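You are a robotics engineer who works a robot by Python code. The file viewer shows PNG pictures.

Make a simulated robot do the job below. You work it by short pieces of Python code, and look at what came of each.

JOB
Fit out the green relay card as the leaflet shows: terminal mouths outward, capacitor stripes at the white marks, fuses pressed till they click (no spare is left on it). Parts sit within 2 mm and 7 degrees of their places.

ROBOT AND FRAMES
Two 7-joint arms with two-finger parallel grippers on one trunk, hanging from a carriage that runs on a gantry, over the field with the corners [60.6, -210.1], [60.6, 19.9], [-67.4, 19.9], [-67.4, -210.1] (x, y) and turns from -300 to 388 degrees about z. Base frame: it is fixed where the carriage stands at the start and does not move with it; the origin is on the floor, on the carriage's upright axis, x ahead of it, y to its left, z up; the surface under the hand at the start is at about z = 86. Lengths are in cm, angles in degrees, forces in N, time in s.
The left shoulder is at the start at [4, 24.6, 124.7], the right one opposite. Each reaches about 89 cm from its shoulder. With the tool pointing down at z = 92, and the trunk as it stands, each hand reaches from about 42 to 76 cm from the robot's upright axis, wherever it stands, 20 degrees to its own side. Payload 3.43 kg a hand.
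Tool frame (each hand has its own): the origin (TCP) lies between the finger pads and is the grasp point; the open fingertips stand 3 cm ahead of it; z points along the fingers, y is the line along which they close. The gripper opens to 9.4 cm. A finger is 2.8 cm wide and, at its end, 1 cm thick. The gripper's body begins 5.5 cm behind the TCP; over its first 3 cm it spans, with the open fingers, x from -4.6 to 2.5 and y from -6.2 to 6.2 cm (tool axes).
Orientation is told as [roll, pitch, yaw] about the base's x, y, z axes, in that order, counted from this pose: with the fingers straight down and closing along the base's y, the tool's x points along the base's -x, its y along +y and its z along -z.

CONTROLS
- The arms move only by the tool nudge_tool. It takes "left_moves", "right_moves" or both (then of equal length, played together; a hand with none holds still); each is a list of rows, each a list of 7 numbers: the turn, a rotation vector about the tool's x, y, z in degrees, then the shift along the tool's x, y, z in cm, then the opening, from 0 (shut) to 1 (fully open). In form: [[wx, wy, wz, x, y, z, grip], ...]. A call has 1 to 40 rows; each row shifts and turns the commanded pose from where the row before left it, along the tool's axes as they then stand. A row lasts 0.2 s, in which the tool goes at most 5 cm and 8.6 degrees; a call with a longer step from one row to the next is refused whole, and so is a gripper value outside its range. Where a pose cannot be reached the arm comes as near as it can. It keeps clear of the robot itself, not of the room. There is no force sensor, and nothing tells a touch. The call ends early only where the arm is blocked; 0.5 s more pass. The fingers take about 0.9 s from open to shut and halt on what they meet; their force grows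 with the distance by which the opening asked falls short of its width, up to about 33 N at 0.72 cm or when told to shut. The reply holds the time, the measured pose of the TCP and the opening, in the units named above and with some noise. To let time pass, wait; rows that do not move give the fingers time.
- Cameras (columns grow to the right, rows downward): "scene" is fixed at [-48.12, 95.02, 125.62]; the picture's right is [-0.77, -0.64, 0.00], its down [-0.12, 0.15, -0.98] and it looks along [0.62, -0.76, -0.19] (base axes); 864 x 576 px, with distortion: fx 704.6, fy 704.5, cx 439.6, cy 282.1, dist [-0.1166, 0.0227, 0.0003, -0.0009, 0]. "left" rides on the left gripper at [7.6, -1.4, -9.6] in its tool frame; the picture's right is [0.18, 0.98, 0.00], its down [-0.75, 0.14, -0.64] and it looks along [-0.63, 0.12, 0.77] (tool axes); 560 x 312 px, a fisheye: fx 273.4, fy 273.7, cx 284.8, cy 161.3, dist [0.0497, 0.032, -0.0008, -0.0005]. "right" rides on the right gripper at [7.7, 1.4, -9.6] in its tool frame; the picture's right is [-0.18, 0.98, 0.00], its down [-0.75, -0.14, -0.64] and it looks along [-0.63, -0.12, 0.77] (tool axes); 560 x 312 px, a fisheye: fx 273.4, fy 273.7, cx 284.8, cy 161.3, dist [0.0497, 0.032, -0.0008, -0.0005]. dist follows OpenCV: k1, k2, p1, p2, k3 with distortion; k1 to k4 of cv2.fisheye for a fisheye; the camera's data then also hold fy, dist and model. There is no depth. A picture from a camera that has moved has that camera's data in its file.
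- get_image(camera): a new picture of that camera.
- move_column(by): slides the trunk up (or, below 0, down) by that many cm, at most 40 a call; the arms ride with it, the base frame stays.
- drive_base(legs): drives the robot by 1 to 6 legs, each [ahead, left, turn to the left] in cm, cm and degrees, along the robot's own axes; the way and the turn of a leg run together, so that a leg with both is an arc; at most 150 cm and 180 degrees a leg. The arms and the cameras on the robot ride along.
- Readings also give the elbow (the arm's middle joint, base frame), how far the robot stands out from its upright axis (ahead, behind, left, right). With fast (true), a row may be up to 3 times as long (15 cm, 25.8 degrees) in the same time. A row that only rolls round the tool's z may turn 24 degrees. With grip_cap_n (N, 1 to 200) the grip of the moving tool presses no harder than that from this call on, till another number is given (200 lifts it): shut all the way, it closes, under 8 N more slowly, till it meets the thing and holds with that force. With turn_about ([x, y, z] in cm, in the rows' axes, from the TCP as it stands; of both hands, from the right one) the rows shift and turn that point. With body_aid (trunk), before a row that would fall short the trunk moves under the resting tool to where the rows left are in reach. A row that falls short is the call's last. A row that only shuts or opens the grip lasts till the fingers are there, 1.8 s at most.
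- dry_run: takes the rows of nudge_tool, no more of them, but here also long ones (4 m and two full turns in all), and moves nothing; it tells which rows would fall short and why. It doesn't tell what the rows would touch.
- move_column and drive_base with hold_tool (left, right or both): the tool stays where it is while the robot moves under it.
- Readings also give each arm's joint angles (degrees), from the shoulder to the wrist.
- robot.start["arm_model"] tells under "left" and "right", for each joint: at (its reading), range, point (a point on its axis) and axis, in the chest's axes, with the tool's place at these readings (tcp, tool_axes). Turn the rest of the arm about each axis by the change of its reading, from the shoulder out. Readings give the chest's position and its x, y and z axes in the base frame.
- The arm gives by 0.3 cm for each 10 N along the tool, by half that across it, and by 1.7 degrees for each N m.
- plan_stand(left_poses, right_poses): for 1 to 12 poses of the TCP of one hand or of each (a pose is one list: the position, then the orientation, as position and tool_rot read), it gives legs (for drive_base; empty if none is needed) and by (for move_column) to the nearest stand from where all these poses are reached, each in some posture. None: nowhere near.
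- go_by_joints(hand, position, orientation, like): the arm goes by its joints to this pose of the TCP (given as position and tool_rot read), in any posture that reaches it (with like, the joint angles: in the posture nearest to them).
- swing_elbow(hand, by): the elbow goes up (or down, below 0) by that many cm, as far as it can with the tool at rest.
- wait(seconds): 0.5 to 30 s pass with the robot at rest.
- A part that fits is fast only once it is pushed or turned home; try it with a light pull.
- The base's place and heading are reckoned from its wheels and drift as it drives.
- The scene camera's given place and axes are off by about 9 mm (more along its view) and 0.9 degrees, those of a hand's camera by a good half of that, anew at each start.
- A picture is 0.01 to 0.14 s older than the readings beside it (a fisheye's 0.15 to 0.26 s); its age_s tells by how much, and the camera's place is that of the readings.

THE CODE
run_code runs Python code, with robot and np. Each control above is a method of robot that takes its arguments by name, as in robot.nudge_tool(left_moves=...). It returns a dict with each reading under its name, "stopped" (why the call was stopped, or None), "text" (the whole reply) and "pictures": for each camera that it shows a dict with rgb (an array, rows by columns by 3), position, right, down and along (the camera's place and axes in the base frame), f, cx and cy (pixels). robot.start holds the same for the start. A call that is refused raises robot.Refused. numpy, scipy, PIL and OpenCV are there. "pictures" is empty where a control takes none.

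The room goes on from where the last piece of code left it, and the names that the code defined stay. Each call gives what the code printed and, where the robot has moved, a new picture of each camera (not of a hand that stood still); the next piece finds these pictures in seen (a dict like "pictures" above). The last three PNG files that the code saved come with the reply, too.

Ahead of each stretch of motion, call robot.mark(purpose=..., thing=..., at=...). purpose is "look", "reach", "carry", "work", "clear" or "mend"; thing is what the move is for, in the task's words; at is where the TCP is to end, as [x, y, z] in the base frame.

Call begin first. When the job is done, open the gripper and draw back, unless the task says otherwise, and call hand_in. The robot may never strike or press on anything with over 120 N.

Request:
begin()

```text
The code runs in /workdir/runs/start0.
time: 0.0
left_position: [31.52, -5.43, 116.7]
left_tool_rot: [-0.1, 0.1, 0.1]
left_width: 9.4
left_joint angles: [135.6, 4.3, -98.5, 112.2, -65.8, 39.9, -156.8]
left_elbow: [28.35, 24.15, 148.69]
right_position: [28.74, -40.5, 110.13]
right_tool_rot: [0.0, 0.0, 0.1]
right_width: 9.42
right_joint angles: [13.6, 116.4, -1.6, 138.4, -78.2, 26.4, 137.5]
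right_elbow: [3.44, -55.1, 140.15]
trunk travel left (down, up): [-40.0, 38.1]
robot x, y, heading: [-0.06, 0.04, -0.0]
stands out: [36.9, 9.4, 31.4, 63.4]
chest position: [-0.0, 0.05, 124.69]
chest axes: [[1.0, 0.0, 0.0], [0.0, 1.0, 0.0], [0.0, 0.0, 1.0]]
at 0 s; pictures: scene, right, left
```

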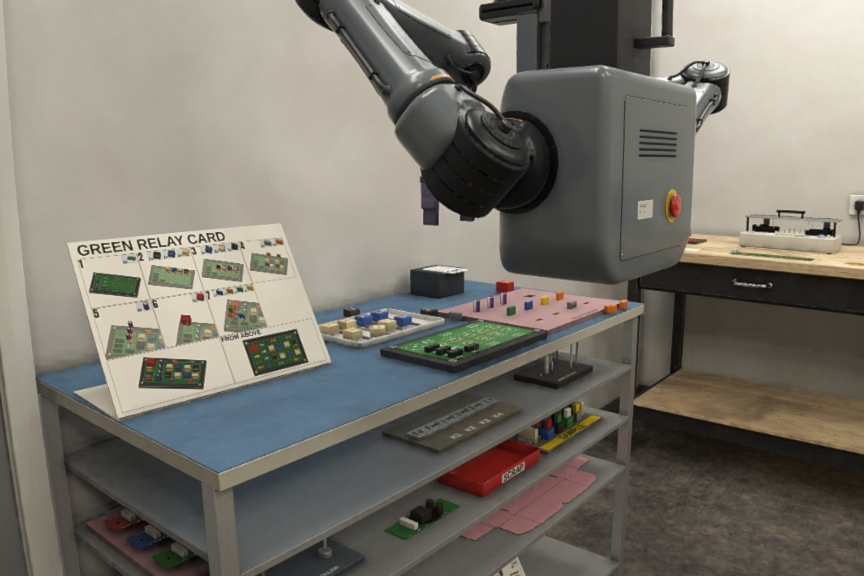

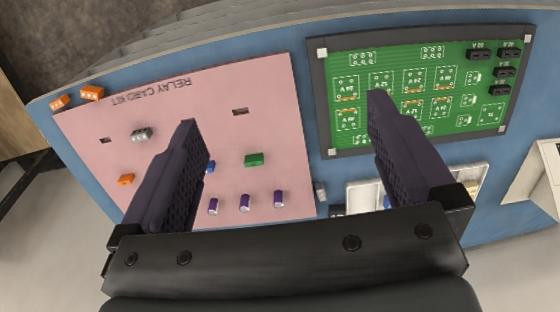

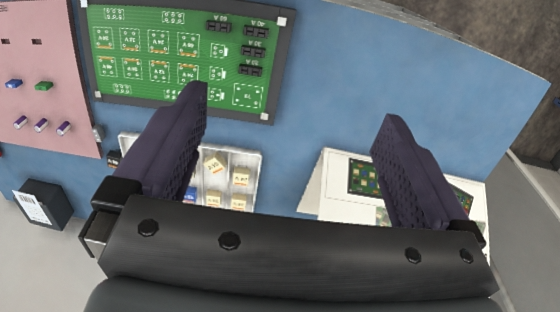

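```python
import numpy as np, cv2, os
from PIL import Image
print(robot.start.keys())
for k,v in robot.start['pictures'].items():
    print(k,{a:(b if a!='rgb' else b.shape) for a,b in v.items()})
print(robot.start['arm_model'])
def crop(img,box,s,name):
    x0,y0,x1,y1=box
    im=Image.fromarray(img[y0:y1,x0:x1]).resize(((x1-x0)*s,(y1-y0)*s),Image.BICUBIC); im.save(name)
P=robot.start['pictures']
crop(P['scene']['rgb'],(60,215,340,425),5,'a.png')
crop(P['scene']['rgb'],(310,255,650,385),4,'b.png')
print(os.getcwd(),os.listdir('.'))
```

```text
dict_keys(['stopped', 'text', 'time', 'left_position', 'left_tool_rot', 'left_width', 'left_joint angles', 'left_elbow', 'right_position', 'right_tool_rot', 'right_width', 'right_joint angles', 'right_elbow', 'trunk travel left (down, up)', 'robot x, y, heading', 'stands out', 'chest position', 'chest axes', 'pictures', 'arm_model'])
scene {'position': array([-48.12,  95.02, 125.62]), 'right': array([-0.7723, -0.6352,  0.    ]), 'down': array([-0.1232,  0.1498, -0.981 ]), 'along': array([ 0.6232, -0.7577, -0.194 ]), 'f': 704.6, 'cx': 439.6, 'cy': 282.1, 'fy': 704.5, 'dist': array([-0.1166,  0.0227,  0.0003, -0.0009,  0.    ]), 'model': 'radial', 'age_s': 0.103, 'rgb': (576, 864, 3)}
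right {'position': array([ 21.03, -39.14, 119.77]), 'right': array([1.834e-01, 9.831e-01, 8.000e-04]), 'down': array([ 0.753 , -0.141 ,  0.6426]), 'along': array([ 0.6319, -0.1173, -0.7661]), 'f': 273.4, 'cx': 284.8, 'cy': 161.3, 'fy': 273.7, 'dist': array([ 0.0497,  0.032 , -0.0008, -0.0005]), 'model': 'fisheye', 'age_s': 0.184, 'rgb': (312, 560, 3)}
left {'position': array([ 23.82,  -6.82, 126.41]), 'right': array([-0.1855,  0.9827,  0.001 ]), 'down': array([0.7537, 0.1416, 0.6417]), 'along': array([ 0.6305,  0.1199, -0.767 ]), 'f': 273.4, 'cx': 284.8, 'cy': 161.3, 'fy': 273.7, 'dist': array([ 0.0497,  0.032 , -0.0008, -0.0005]), 'model': 'fisheye', 'age_s': 0.24, 'rgb': (312, 560, 3)}
{'left': {'at': [135.59, 4.31, -98.47, 112.2, -65.77, 39.86, -156.77], 'range': [[-66.0, 170.0], [-23.0, 147.0], [-147.0, 147.0], [2.0, 144.0], [-84.0, 84.0], [-115.0, 115.0], [-172.0, 172.0]], 'point': [[4.0, 17.32, 0.0], [4.0, 24.62, 0.0], [11.09, 25.38, 7.24], [28.13, 24.08, 23.98], [27.0, -3.52, 17.06], [31.6, -5.49, 11.05], [31.6, -5.49, 5.55]], 'axis': [[0.0, -1.0, 0.0], [-0.7143, 0.0, 0.6998], [-0.6978, -0.0752, -0.7123], [0.6988, 0.1469, -0.7001], [-0.7055, 0.303, -0.6406], [0.3944, 0.919, 0.0003], [0.0002, -0.0004, 1.0]], 'slides': [False, False, False, False, False, False, False], 'tcp': [31.6, -5.48, -7.95], 'tool_axes': [[-1.0, -0.0001, 0.0002], [-0.0001, 1.0, 0.0004], [-0.0002, 0.0004, -1.0]]}, 'right': {'at': [13.56, 116.37, -1.58, 138.36, -78.16, 26.38, 137.55], 'range': [[-66.0, 170.0], [-23.0, 147.0], [-147.0, 147.0], [2.0, 144.0], [-84.0, 84.0], [-115.0, 115.0], [-172.0, 172.0]], 'point': [[4.0, -17.32, 0.0], [4.0, -24.62, 0.0], [2.94, -33.72, 4.39], [3.53, -55.01, 15.29], [26.18, -38.18, 11.5], [28.75, -40.52, 4.5], [28.75, -40.51, -1.0]], 'axis': [[0.0, -1.0, 0.0], [-0.9721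, 0.0, -0.2345], [-0.1042, -0.8959, 0.4319], [-0.1831, 0.4441, 0.8771], [0.6614, -0.6044, 0.4441], [0.6743, 0.7385, 0.0008], [0.0003, 0.0008, -1.0]], 'slides': [False, False, False, False, False, False, False], 'tcp': [28.76, -40.5, -14.5], 'tool_axes': [[-1.0, -0.0009, -0.0003], [-0.0009, 1.0, 0.0008], [0.0003, 0.0008, -1.0]]}}
/workdir/runs/start0 ['now.json', '.link', '.new', 'a.png', '.mark', '.shown', 'printed.txt', 'pics', 'b.png']
at 0 s; pictures: a.png, b.png
```

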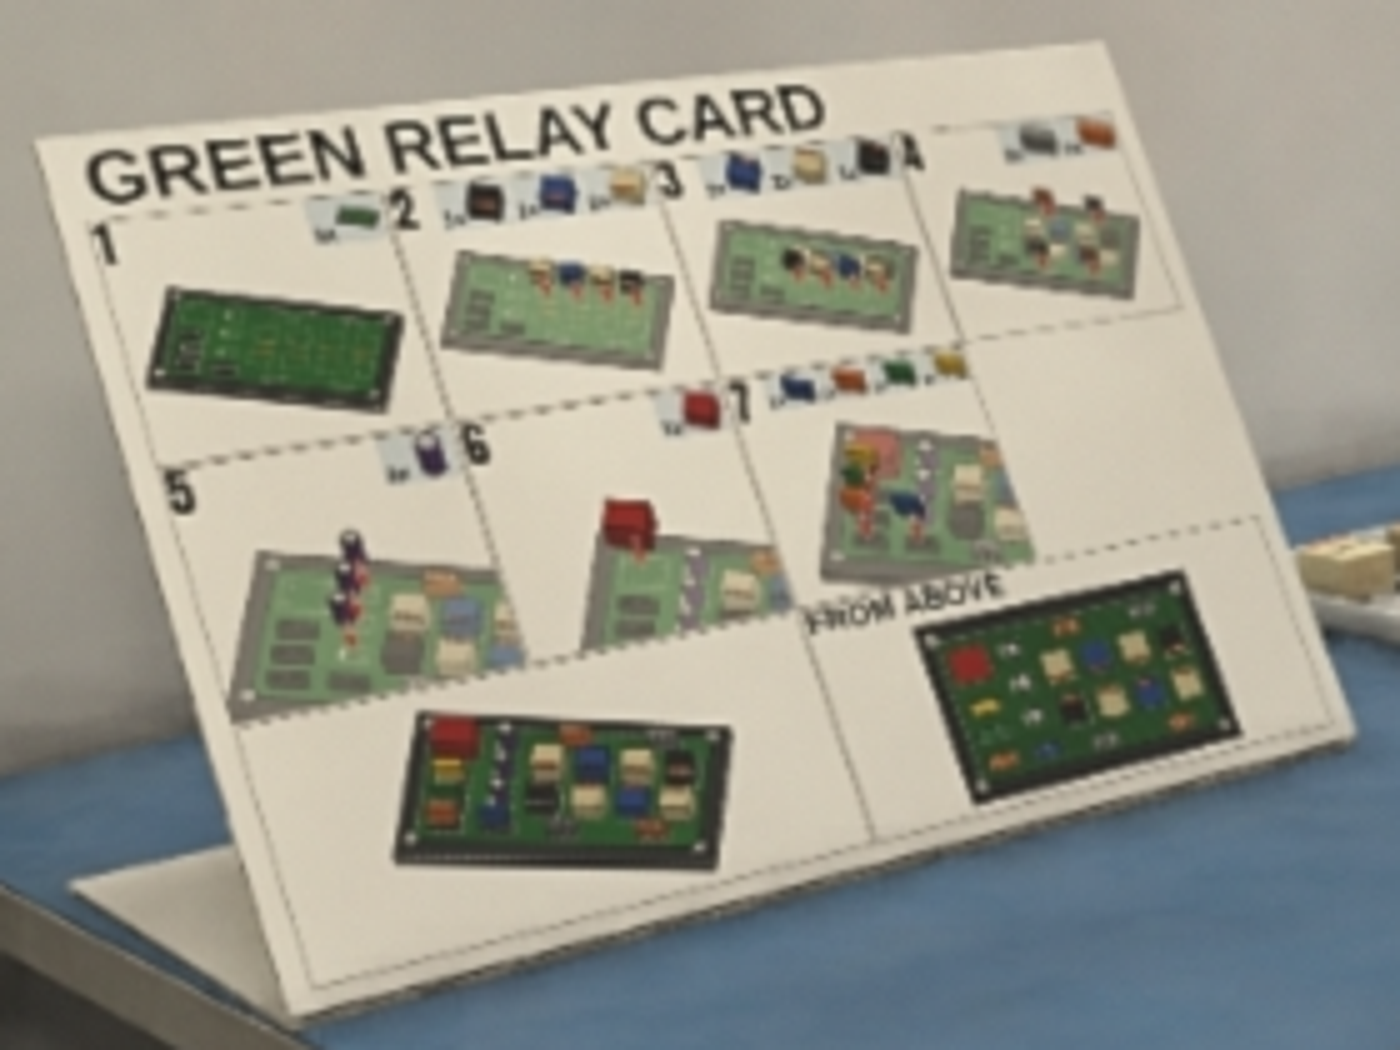

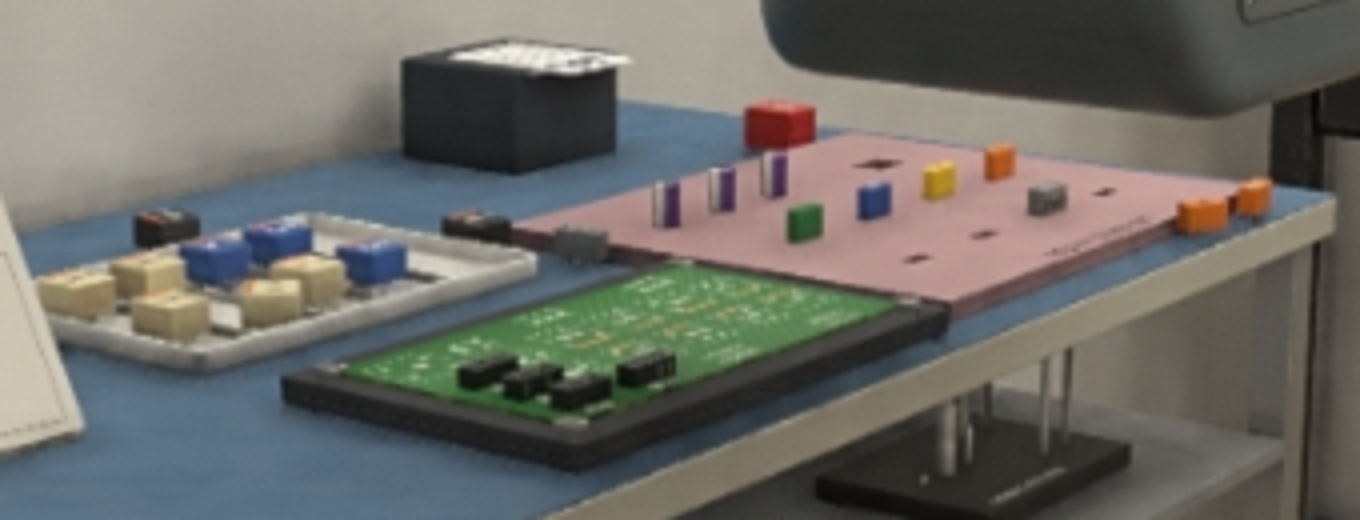

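```python
from scipy.spatial.transform import Rotation as Rot
def camR(c): return np.array([c['right'],c['down'],c['along']],float)
def project(c,P):
    P=np.asarray(P,float); sh=P.shape[:-1]
    X=(P.reshape(-1,3)-np.array(c['position']))@camR(c).T
    d=c['dist']
    if c['model']=='fisheye':
        r=np.hypot(X[:,0],X[:,1])+1e-12; th=np.arctan2(r,X[:,2])
        td=th*(1+d[0]*th**2+d[1]*th**4+d[2]*th**6+d[3]*th**8)
        x=X[:,0]/r*td; y=X[:,1]/r*td
    else:
        a=X[:,0]/X[:,2]; b=X[:,1]/X[:,2]; r2=a*a+b*b
        k=1+d[0]*r2+d[1]*r2**2+d[4]*r2**3
        x=a*k+2*d[2]*a*b+d[3]*(r2+2*a*a); y=b*k+d[2]*(r2+2*b*b)+2*d[3]*a*b
    return np.stack([x*c['f']+c['cx'],y*c['fy']+c['cy']],-1).reshape(*sh,2)
def ray(c,uv):
    uv=np.asarray(uv,float).reshape(-1,2)
    x=(uv[:,0]-c['cx'])/c['f']; y=(uv[:,1]-c['cy'])/c['fy']; d=c['dist']
    if c['model']=='fisheye':
        td=np.hypot(x,y)+1e-12; th=td.copy()
        for _ in range(20):
            f=th*(1+d[0]*th**2+d[1]*th**4+d[2]*th**6+d[3]*th**8)-td
            th-=f/(1+3*d[0]*th**2+5*d[1]*th**4+7*d[2]*th**6+9*d[3]*th**8)
        V=np.stack([x/td*np.sin(th),y/td*np.sin(th),np.cos(th)],-1)
    else:
        K=np.array([[c['f'],0,c['cx']],[0,c['fy'],c['cy']],[0,0,1]])
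        n=cv2.undistortPoints(uv.reshape(-1,1,2),K,np.array(d)).reshape(-1,2)
        V=np.c_[n,np.ones(len(n))]; V/=np.linalg.norm(V,axis=1)[:,None]
    return V@camR(c)
def onz(c,uv,z):
    V=ray(c,uv); p=np.array(c['position']); t=(z-p[2])/V[:,2]
    return p+V*t[:,None]
def topview(c,z,xr,yr,s=30,name=None,grid=True,img=None):
    # picture up = +x, picture left = +y
    xs=np.arange(xr[1],xr[0],-1/s); ys=np.arange(yr[1],yr[0],-1/s)
    X,Y=np.meshgrid(xs,ys,indexing='ij')
    uv=project(c,np.stack([X,Y,np.full_like(X,z)],-1)).astype(np.float32)
    im=cv2.remap(c['rgb'] if img is None else img,uv[...,0],uv[...,1],cv2.INTER_CUBIC)
    im=np.ascontiguousarray(np.clip(im,0,255).astype(np.uint8))
    if grid:
        st=5 if s<25 else (2 if s<50 else 1)
        for x in range(int(np.ceil(xr[0]/st))*st,int(xr[1])+1,st):
            r=int(round((xr[1]-x)*s)); cv2.line(im,(0,r),(12,r),(255,255,0),1); cv2.putText(im,str(x),(14,r+4),0,0.45,(255,255,0),1)
        for y in range(int(np.ceil(yr[0]/st))*st,int(yr[1])+1,st):
            r=int(round((yr[1]-y)*s)); cv2.line(im,(r,0),(r,12),(255,255,0),1); cv2.putText(im,str(y),(r-12,26),0,0.45,(255,255,0),1)
    if name: Image.fromarray(im).save(name)
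    return im
def avgimg(cam,n=6):
    L=[robot.get_image(camera=cam) for _ in range(n)]
    cs=[l['pictures'][cam] for l in L]
    c=dict(cs[-1]); c['rgb']=np.clip(np.mean([k['rgb'].astype(float) for k in cs],0)+.5,0,255).astype(np.uint8)
    return c,L
cl,L=avgimg('left'); cr,_=avgimg('right'); cs,_=avgimg('scene')
print(L[0].keys()); 
for l in L: print(l.get('time'),l.get('left_position'),l.get('left_tool_rot'),l['pictures']['left']['position'],l['pictures']['left']['along'])
topview(cl,87,(20,80),(-50,30),s=18,name='a.png')
topview(cr,87,(20,80),(-80,0),s=18,name='b.png')
```

```text
dict_keys(['stopped', 'text', 'taken', 'pictures'])
None None None [ 23.82  -6.82 126.41] [ 0.6305  0.1199 -0.767 ]
None None None [ 23.82  -6.82 126.41] [ 0.6305  0.1199 -0.767 ]
None None None [ 23.82  -6.82 126.41] [ 0.6305  0.1199 -0.767 ]
None None None [ 23.82  -6.82 126.41] [ 0.6305  0.1199 -0.767 ]
None None None [ 23.82  -6.82 126.41] [ 0.6305  0.1199 -0.767 ]
None None None [ 23.82  -6.82 126.41] [ 0.6305  0.1199 -0.767 ]
at 0 s; pictures: a.png, b.png
```

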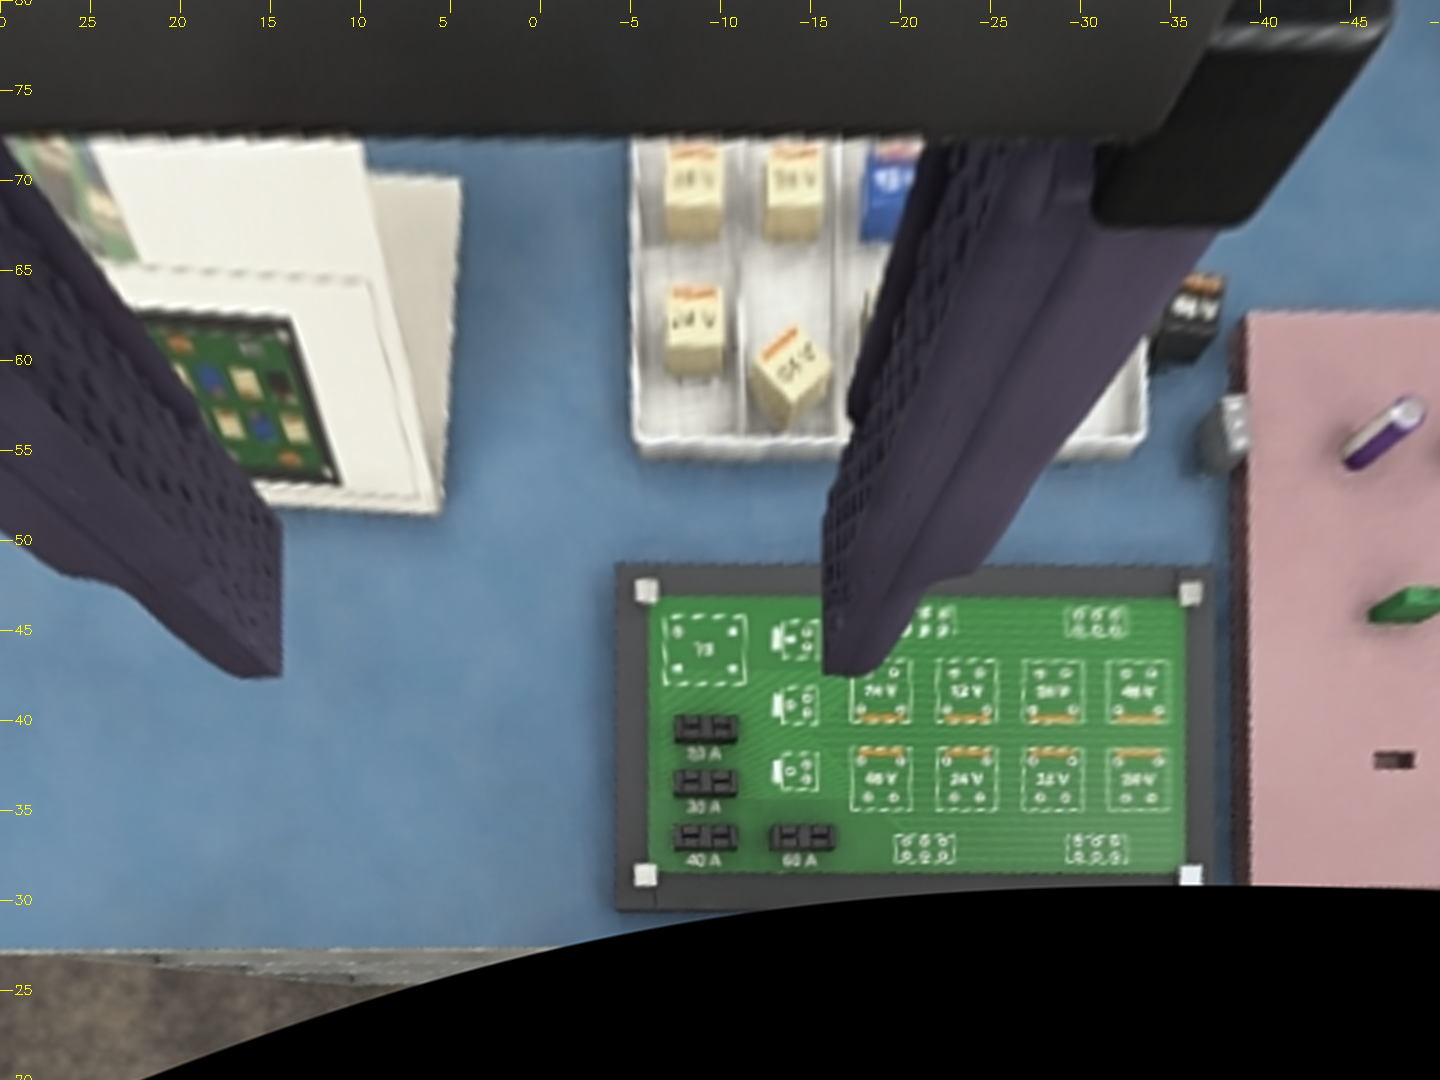

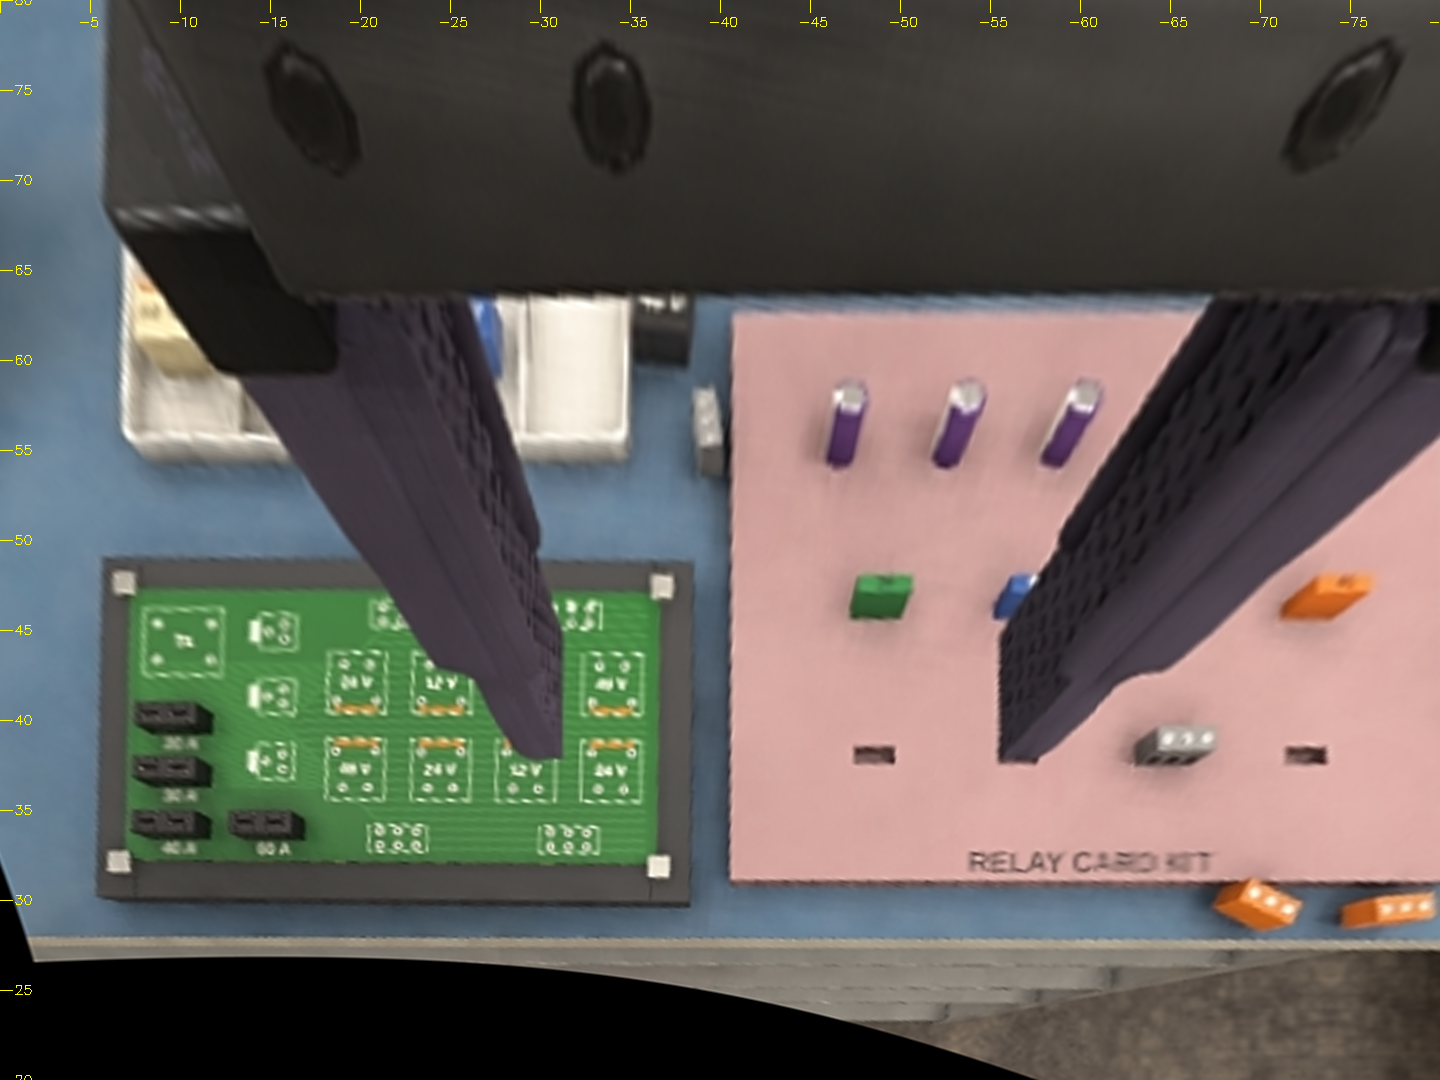

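```python
cs,_=avgimg('scene',16)
src=np.array([[60+35/5,215+140/5],[60+1105/5,215+42/5],[60+1355/5,215+738/5],[60+292/5,215+1020/5]],np.float32)-0.4
W,H=1500,1060
M=cv2.getPerspectiveTransform(src,np.array([[0,0],[W,0],[W,H],[0,H]],np.float32))
im=cv2.warpPerspective(cs['rgb'],M,(W,H),flags=cv2.INTER_LANCZOS4)
bl=cv2.GaussianBlur(im,(0,0),5); im=cv2.addWeighted(im,1.9,bl,-0.9,0)
Image.fromarray(im).save('a.png')
def crop(img,box,s,name,sharp=0):
    x0,y0,x1,y1=box
    im=cv2.resize(img[y0:y1,x0:x1],None,fx=s,fy=s,interpolation=cv2.INTER_CUBIC)
    if sharp:
        bl=cv2.GaussianBlur(im,(0,0),s*0.9); im=cv2.addWeighted(im,1+sharp,bl,-sharp,0)
    if name: Image.fromarray(im).save(name)
    return im
crop(cs['rgb'],(315,270,480,360),9,'b.png',0.6)
crop(cs['rgb'],(470,270,640,335),9,'c.png',0.6)
```

```text
at 0 s; pictures: a.png, b.png, c.png
```

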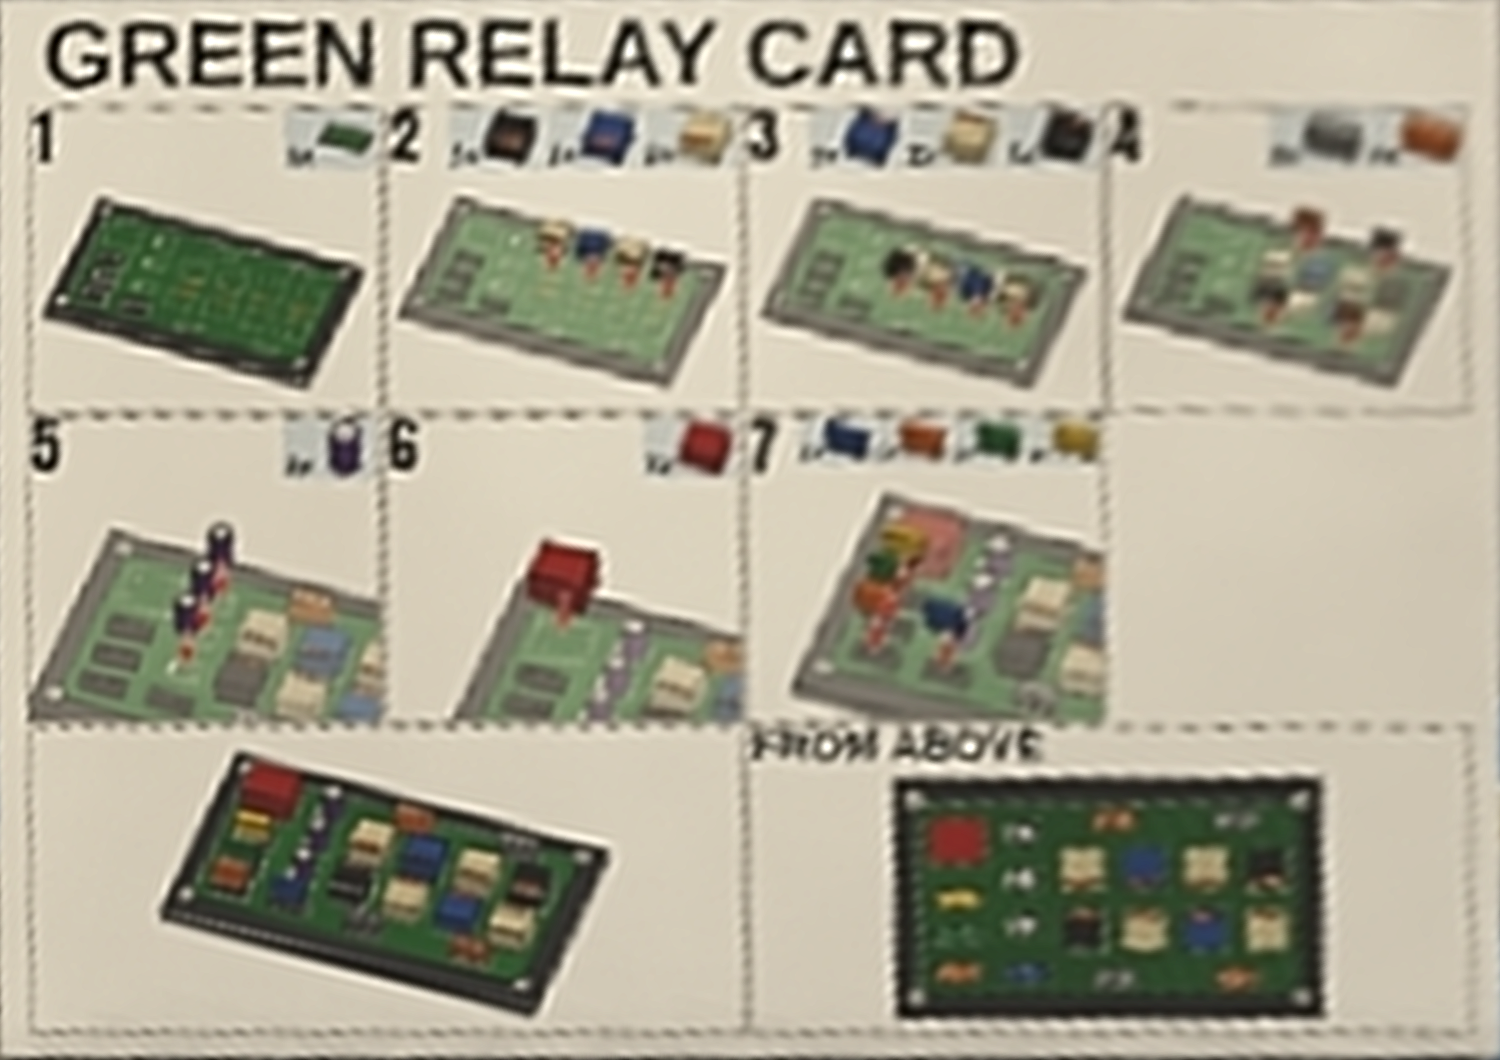

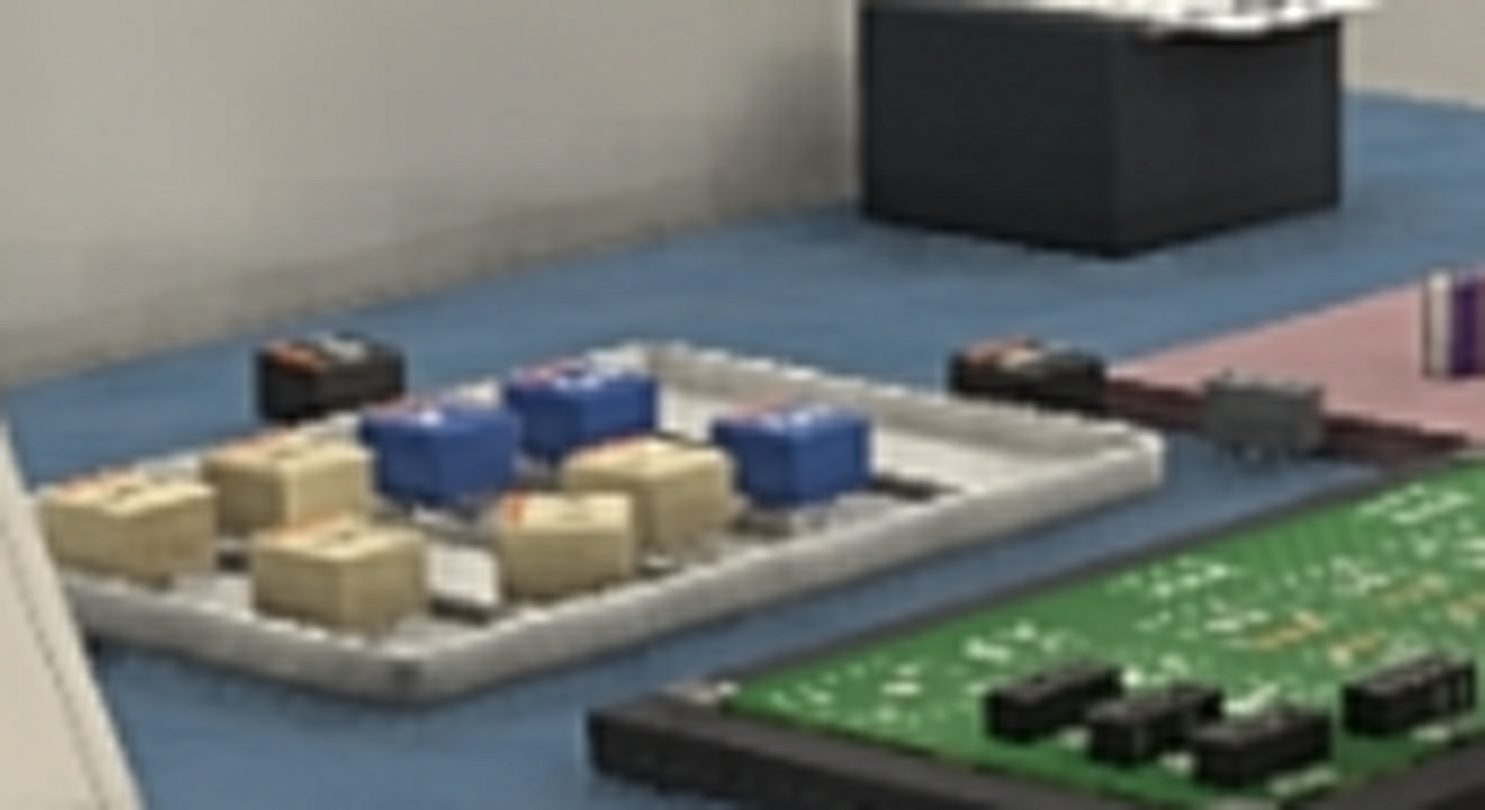

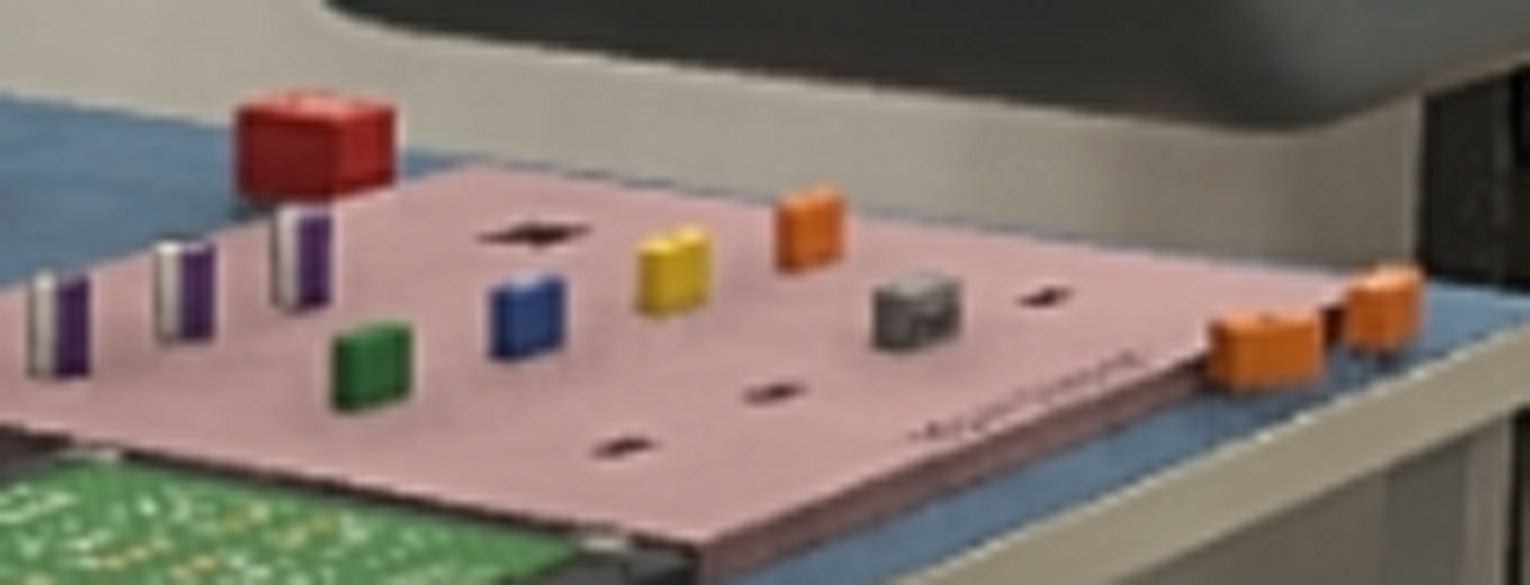

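```python
def tri(obs):
    A=np.zeros((3,3)); b=np.zeros(3)
    for c,uv in obs:
        v=ray(c,uv)[0]; M=np.eye(3)-np.outer(v,v); A+=M; b+=M@np.array(c['position'])
    X=np.linalg.solve(A,b)
    return X,[np.round(project(c,X)-np.array(uv),1) for c,uv in obs]
def tv2uv(c,z,xr,yr,s,col,row): return project(c,[xr[1]-row/s,yr[1]-col/s,z])
# card corner clips
Lp=[(646,590),(1191,592),(1191,876),(646,875)]; Rp=[(124,583),(662,586),(659,866),(119,861)]
Sp=[(310+333/4,255+368/4),(310+685/4,255+262/4),(310+908/4,255+300/4),(310+570/4,255+423/4)]
for l,r,s_ in zip(Lp,Rp,Sp):
    ol=(cl,tv2uv(cl,87,(20,80),(-50,30),18,*l)); orr=(cr,tv2uv(cr,87,(20,80),(-80,0),18,*r)); os_=(cs,np.array(s_)-.4)
    print(tri([ol,orr]),tri([ol,orr,os_]))
def s9(u,v,x0=315,y0=270): return (x0+u/9-.45,y0+v/9-.45)
for z in (87,88,89):
    print(z)
    for n,uv in dict(blackfar=s9(330,352),blacknear=s9(1028,358),b1=s9(128,485),b2=s9(287,452),b3=s9(340,535),blue1=s9(440,412),blue2=s9(583,378),blue3=s9(795,413),T=s9(318,103,470),cap=s9(62,277,470)).items():
        print('  ',n,onz(cs,uv,z)[0].round(1))
crop(cl['rgb'],(0,0,280,230),5,'a.png',0.5)
```

```text
(array([48.17720318, -5.89488282, 85.90075299]), [array([-0.4,  1.5]), array([ 0.1, -1.5])]) (array([48.1162894 , -5.93649143, 85.27088404]), [array([-0.4, -0.7]), array([-2. , -3.7]), array([-3., -3.])])
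(array([ 47.66384697, -36.70924108,  86.43392983]), [array([-0.3,  1. ]), array([ 0.1, -1.2])]) (array([ 48.35496936, -37.18254724,  84.80054579]), [array([2.7, 0. ]), array([-3.9, -3.6]), array([-1.6, -3. ])])
(array([ 31.69777963, -36.54058065,  86.65764563]), [array([-0.4,  1.9]), array([ 0.1, -2.4])]) (array([ 32.06446173, -36.87444559,  85.03572839]), [array([4.1, 2.3]), array([-3.6, -3. ]), array([ 0.3, -2.2])])
(array([31.96296408, -5.92639086, 86.296337  ]), [array([-0.9,  2.9]), array([ 0.6, -3. ])]) (array([31.99800472, -5.69146766, 85.38560738]), [array([0.7, 2.2]), array([-2.4, -4.6]), array([-1.5, -2.1])])
87
   blackfar [ 71.5 -17.3  87. ]
   blacknear [ 56.8 -28.6  87. ]
   b1 [65.1 -4.5 87. ]
   b2 [64.5 -9.2 87. ]
   b3 [57.7 -4.6 87. ]
   blue1 [ 64.5 -14.6  87. ]
   blue2 [ 64.3 -19.5  87. ]
   blue3 [ 57.5 -20.2  87. ]
   T [ 62.6 -68.9  87. ]
   cap [ 53.9 -43.5  87. ]
88
   blackfar [ 68.4 -14.4  88. ]
   blacknear [ 54.1 -25.4  88. ]
   b1 [62.1 -1.9 88. ]
   b2 [61.6 -6.5 88. ]
   b3 [55. -2. 88.]
   blue1 [ 61.6 -11.7  88. ]
   blue2 [ 61.4 -16.5  88. ]
   blue3 [ 54.8 -17.2  88. ]
   T [ 59.7 -64.7  88. ]
   cap [ 51.3 -39.9  88. ]
89
   blackfar [ 65.3 -11.5  89. ]
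   blacknear [ 51.4 -22.2  89. ]
   b1 [59.2  0.7 89. ]
   b2 [58.7 -3.8 89. ]
   b3 [52.2  0.6 89. ]
   blue1 [58.7 -8.9 89. ]
   blue2 [ 58.5 -13.6  89. ]
   blue3 [ 52.  -14.3  89. ]
   T [ 56.9 -60.4  89. ]
   cap [ 48.6 -36.4  89. ]
at 0 s; pictures: a.png
```

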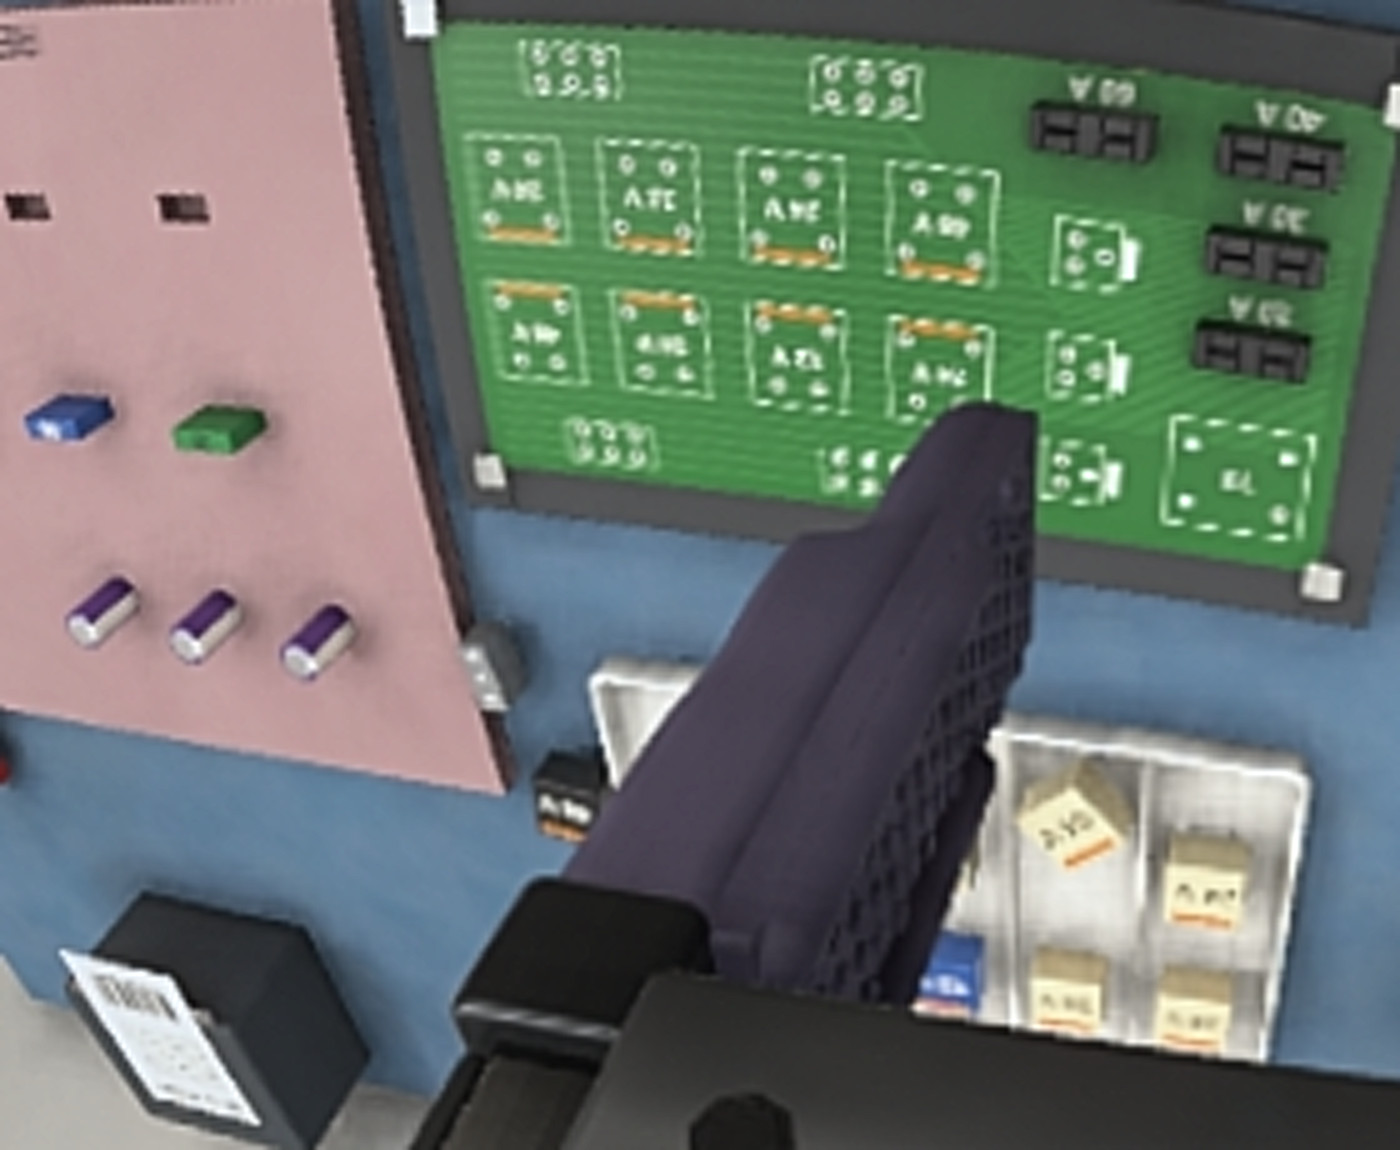

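```python
from scipy.optimize import least_squares
AM=robot.start['arm_model']
R0=np.diag([-1.,1,-1])
def rpy2R(o): return Rot.from_euler('xyz',o,degrees=True).as_matrix()@R0
def R2rpy(R): return Rot.from_matrix(R@R0.T).as_euler('xyz',degrees=True)
def rodr(a,t):
    K=np.array([[0,-a[2],a[1]],[a[2],0,-a[0]],[-a[1],a[0],0]]); return np.eye(3)+np.sin(t)*K+(1-np.cos(t))*K@K
def fk(h,q,full=False):
    m=AM[h]; R=np.eye(3); t=np.zeros(3); pts=[]; axs=[]
    for i in range(7):
        a=np.array(m['axis'][i]); a=a/np.linalg.norm(a); p=np.array(m['point'][i])
        pts.append(R@p+t); axs.append(R@a)
        Ri=rodr(a,np.radians(q[i]-m['at'][i])); ti=p-Ri@p
        t=R@ti+t; R=R@Ri
    P=R@np.array(m['tcp'])+t; Rt=R@np.array(m['tool_axes']).T
    return (P,Rt,np.array(pts),np.array(axs)) if full else (P,Rt)
def ik(h,P,R,q0,it=60,wnull=0.15):
    rg=np.array(AM[h]['range']); q=np.array(q0,float); mid=rg.mean(1); half=(rg[:,1]-rg[:,0])/2
    for k in range(it):
        p,r,pts,axs=fk(h,q,True)
        e=np.r_[P-p,20*Rot.from_matrix(R@r.T).as_rotvec()]
        J=np.r_[np.cross(axs,p-pts).T,20*axs.T]
        Jp=J.T@np.linalg.inv(J@J.T+0.5*np.eye(6))
        u=(q-mid)/half
        dq=Jp@e+(np.eye(7)-np.linalg.pinv(J)@J)@(-wnull*u**5)
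        n=np.abs(dq).max()
        if n>0.3: dq*=0.3/n
        q=np.clip(q+np.degrees(dq),rg[:,0],rg[:,1])
    p,r=fk(h,q)
    return q,np.linalg.norm(P-p),np.degrees(np.linalg.norm(Rot.from_matrix(R@r.T).as_rotvec()))
def yawR(y): return rpy2R([0,0,y])
def track(h,chest,q,P0,y0,P1,y1,n=6):
    for s in np.linspace(0,1,n+1)[1:]:
        q,e,a=ik(h,np.array(P0)*(1-s)+np.array(P1)*s-chest,yawR(y0*(1-s)+y1*s),q,it=12)
    return q,e,a
for h in ('left','right'):
    q0=np.array(AM[h]['at']); 
    for cz in (124.7,134.7):
        print(h,cz)
        for x in (20,25,30,40,50,60,66):
            row=[]
            for y in ((30,20,10,0,-10,-20) if h=='left' else (-55,-45,-35,-20,0,15)):
                P0=fk(h,q0)[0]
                q,e,a=track(h,np.zeros(3),q0,P0,0,np.array([x,y,90-cz]),180,n=8)
                rg=np.array(AM[h]['range']); mg=np.minimum(q-rg[:,0],rg[:,1]-q)
                row.append('%4.1f m%3d j%d q7%5d'%(e,mg[:6].min(),mg[:6].argmin()+1,q[6]))
            print(x,' | '.join(row))
```

```text
left 124.7
20  5.3 m  0 j4 q7  -18 |  5.8 m  0 j4 q7   16 |  0.6 m  0 j4 q7   36 |  0.0 m 12 j4 q7   42 |  0.0 m  4 j2 q7   40 |  6.0 m  0 j2 q7   33
25  0.4 m  0 j4 q7  -20 |  0.7 m  0 j4 q7    6 |  0.0 m  5 j4 q7   24 |  0.0 m 17 j4 q7   31 |  0.0 m  9 j2 q7   32 |  4.0 m  0 j2 q7   25
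30  0.0 m  7 j4 q7  -24 |  0.0 m  7 j4 q7   -1 |  0.0 m 13 j4 q7   14 |  0.0 m 19 j5 q7   22 |  0.0 m 12 j2 q7   23 |  2.6 m  0 j2 q7   17
40  0.0 m 11 j5 q7  -32 |  0.0 m 14 j5 q7  -15 |  0.0 m 17 j5 q7   -3 |  0.0 m 18 j5 q7    4 |  0.0 m 14 j2 q7    5 |  3.4 m  0 j2 q7    0
50  0.0 m 13 j5 q7  -41 |  0.0 m 15 j5 q7  -28 |  0.0 m 16 j5 q7  -18 |  0.0 m 16 j5 q7  -13 |  0.0 m  9 j2 q7  -14 | 13.8 m  0 j2 q7  -14
60  0.0 m 13 j5 q7  -55 |  0.0 m 13 j5 q7  -44 |  0.0 m 13 j5 q7  -37 |  0.0 m 12 j5 q7  -36 |  3.1 m  0 j2 q7   -6 |  7.4 m  0 j2 q7   32
66  0.0 m 12 j5 q7  -68 |  0.0 m 12 j5 q7  -58 |  0.0 m  9 j3 q7  -43 |  9.0 m  0 j3 q7  -12 | 10.6 m  0 j3 q7   27 | 10.2 m  0 j3 q7   30
left 134.7
20  0.0 m  6 j4 q7  -35 |  0.0 m  6 j4 q7   -2 |  0.0 m 13 j4 q7   21 |  0.0 m 15 j5 q7   29 |  0.0 m  7 j2 q7   28 |  5.0 m  0 j2 q7   19
25  0.0 m 12 j4 q7  -34 |  0.0 m 12 j4 q7   -8 |  0.0 m 16 j5 q7   10 |  0.0 m 16 j5 q7   20 |  0.0 m 10 j2 q7   20 |  3.4 m  0 j2 q7   11
30  0.0 m 19 j5 q7  -35 |  0.0 m 17 j5 q7  -14 |  0.0 m 17 j5 q7    2 |  0.0 m 17 j5 q7   11 |  0.0 m 12 j2 q7   11 |  2.7 m  0 j2 q7    3
40  0.0 m 18 j5 q7  -40 |  0.0 m 18 j5 q7  -25 |  0.0 m 18 j5 q7  -12 |  0.0 m 17 j5 q7   -5 |  0.0 m 13 j2 q7   -5 |  6.3 m  0 j2 q7  -15
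50  0.0 m 18 j5 q7  -49 |  0.0 m 18 j5 q7  -36 |  0.0 m 17 j5 q7  -27 |  0.0 m 16 j5 q7  -23 |  0.0 m  6 j2 q7  -27 | 23.1 m  0 j2 q7  -20
60  0.0 m 17 j5 q7  -62 |  0.0 m 17 j5 q7  -52 |  0.0 m 16 j5 q7  -47 |  0.0 m  5 j2 q7  -33 | 10.4 m  0 j2 q7   23 |  9.5 m  0 j3 q7   32
66  0.0 m  4 j3 q7  -54 |  0.0 m  3 j3 q7  -45 |  6.9 m  0 j3 q7  -23 | 15.2 m  0 j3 q7   14 | 10.7 m  0 j3 q7   23 | 12.2 m  0 j3 q7   27
right 124.7
20  0.0 m 19 j4 q7  -74 |  0.0 m  5 j4 q7  -59 |  3.9 m  0 j4 q7  -35 |  8.4 m  0 j1 q7   15 | 18.3 m  0 j1 q7   47 | 31.3 m  0 j1 q7   57
25  0.0 m 24 j4 q7  -70 |  0.0 m 11 j4 q7  -55 |  0.0 m  1 j4 q7  -32 |  1.2 m  0 j2 q7    7 | 17.1 m  0 j1 q7   36 | 30.6 m  0 j1 q7   47
30  0.0 m 31 j4 q7  -68 |  0.0 m 18 j4 q7  -52 |  0.0 m  8 j4 q7  -31 |  0.0 m  0 j2 q7    1 | 16.6 m  0 j1 q7   27 | 30.5 m  0 j1 q7   38
40  0.0 m 24 j1 q7  -62 |  0.0 m 20 j1 q7  -48 |  0.0 m 13 j1 q7  -32 |  0.5 m  0 j2 q7  -10 | 17.7 m  0 j1 q7   11 | 31.9 m  0 j1 q7   23
50  0.0 m  6 j1 q7  -57 |  0.0 m  7 j1 q7  -47 |  0.0 m  4 j1 q7  -35 |  5.1 m  0 j1 q7  -19 | 21.6 m  0 j1 q7    0 | 35.4 m  0 j1 q7   11
60  9.3 m  0 j1 q7  -46 |  5.5 m  0 j1 q7  -46 |  6.4 m  0 j1 q7  -40 | 13.6 m  0 j1 q7  -28 | 28.2 m  0 j1 q7  -10 | 40.9 m  0 j1 q7    2
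66 18.1 m  0 j1 q7  -32 | 14.1 m  0 j1 q7  -38 | 14.4 m  0 j1 q7  -38 | 20.1 m  0 j1 q7  -30 | 33.2 m  0 j1 q7  -13 | 45.1 m  0 j1 q7    0
right 134.7
20  0.0 m 29 j4 q7  -77 |  0.0 m 17 j4 q7  -66 |  0.0 m  0 j1 q7  -42 | 13.7 m  0 j1 q7    5 | 27.3 m  0 j1 q7   43 | 39.0 m  0 j1 q7   57
25  0.0 m 35 j4 q7  -76 |  0.0 m 23 j4 q7  -65 |  0.0 m  0 j1 q7  -37 | 11.5 m  0 j1 q7    0 | 25.8 m  0 j1 q7   31 | 38.0 m  0 j1 q7   46
30  0.0 m 25 j1 q7  -76 |  0.0 m 10 j1 q7  -54 |  0.5 m  0 j1 q7  -34 | 10.4 m  0 j1 q7   -4 | 25.0 m  0 j1 q7   23 | 37.5 m  0 j1 q7   37
40  0.0 m  1 j1 q7  -57 |  0.0 m  0 j1 q7  -46 |  3.4 m  0 j1 q7  -32 | 10.9 m  0 j1 q7  -12 | 25.5 m  0 j1 q7    9 | 38.4 m  0 j1 q7   22
50 10.1 m  0 j1 q7  -48 |  8.0 m  0 j1 q7  -42 |  8.9 m  0 j1 q7  -33 | 14.9 m  0 j1 q7  -19 | 28.8 m  0 j1 q7    0 | 41.3 m  0 j1 q7   12
60 21.5 m  0 j1 q7  -39 | 17.4 m  0 j1 q7  -39 | 17.1 m  0 j1 q7  -34 | 22.0 m  0 j1 q7  -24 | 34.5 m  0 j1 q7   -8 | 46.3 m  0 j1 q7    4
66 29.4 m  0 j1 q7  -32 | 24.4 m  0 j1 q7  -33 | 23.5 m  0 j1 q7  -32 | 27.5 m  0 j1 q7  -25 | 39.0 m  0 j1 q7  -10 | 50.1 m  0 j1 q7    1
at 0 s; pictures: none, as the robot has not moved
```

```python
def rows_between(P0,R0_,P1,R1,n,g):
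    rv=Rot.from_matrix(R0_.T@R1).as_rotvec()
    rows=[];Pp=np.array(P0,float);Rp=R0_
    for i in range(1,n+1):
        s=i/n; P=np.array(P0)*(1-s)+np.array(P1)*s; R=R0_@Rot.from_rotvec(rv*s).as_matrix()
        rows.append(list(np.degrees(Rot.from_matrix(Rp.T@R).as_rotvec()))+list(Rp.T@(P-Pp))+[g]); Pp,Rp=P,R
    return rows
def dry(h,P0,y0,way):
    rows=[]
    for P,y in way:
        n=max(1,int(abs(y-y0)//120)+1)
        for i in range(n):
            a,b=i/n,(i+1)/n
            rows+=rows_between(np.array(P0)*(1-a)+np.array(P)*a,yawR(y0+(y-y0)*a),np.array(P0)*(1-b)+np.array(P)*b,yawR(y0+(y-y0)*b),1,1.0)
        P0,y0=P,y
    return robot.dry_run(**{h+'_moves':[[float(v) for v in r] for r in rows]})
r=dry('left',robot.start['left_position'],0,[([55,10,96],90),([55,10,89],90),([55,10,96],90),([30,10,96],270),([30,10,90],270)])
print(r)
r=dry('right',robot.start['right_position'],0,[([50,-25,96],90),([50,-25,89],90),([55,-50,96],90),([25,5,96],90),([25,5,90],90)])
print(r)
print(robot.plan_stand(left_poses=[[77,-23,89,0,0,90],[77,-23,89,0,0,0],[61,-36,89,0,0,90],[37,-33,90,0,0,90],[37,-19,90,0,0,90],[41,-19,90,0,0,-90],[69,-8,89,0,0,90]]))
print(robot.plan_stand(right_poses=[[67,-77,89,0,0,90],[30,-76,89,0,0,90],[34,-9,91,0,0,90],[44,-9,91,0,0,0],[33,-31,90,0,0,90],[55,-38,89,0,0,0]]))
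```

```text
{'stopped': None, 'text': 'every row is in reach', 'every row is in reach': '', 'pictures': {}}
{'stopped': None, 'text': 'right hand would fall short: row 2, 4, 5 (row 2: joint 1, 2 at its end (1 is at the shoulder); short by 2.8 cm and 0.0 degrees; the last pose is in reach with the trunk moved by 10.0 cm; with body_aid the robot looks for a place from which the rows are in reach)', 'right hand would fall short': 'row 2, 4, 5 (row 2: joint 1, 2 at its end (1 is at the shoulder); short by 2.8 cm and 0.0 degrees; the last pose is in reach with the trunk moved by 10.0 cm; with body_aid the robot looks for a place from which the rows are in reach)', 'pictures': {}}
{'stopped': None, 'text': 'legs: [[22.5, -15.0, 0.0], [0.0, 0.0, -15.0]]\nby: 0.0', 'legs': [[22.5, -15.0, 0.0], [0.0, 0.0, -15.0]], 'by': 0.0, 'pictures': {}}
{'stopped': None, 'text': 'legs: [[37.5, -7.5, 0.0]]\nby: 10.0', 'legs': [[37.5, -7.5, 0.0]], 'by': 10.0, 'pictures': {}}
at 0 s; pictures: scene
```

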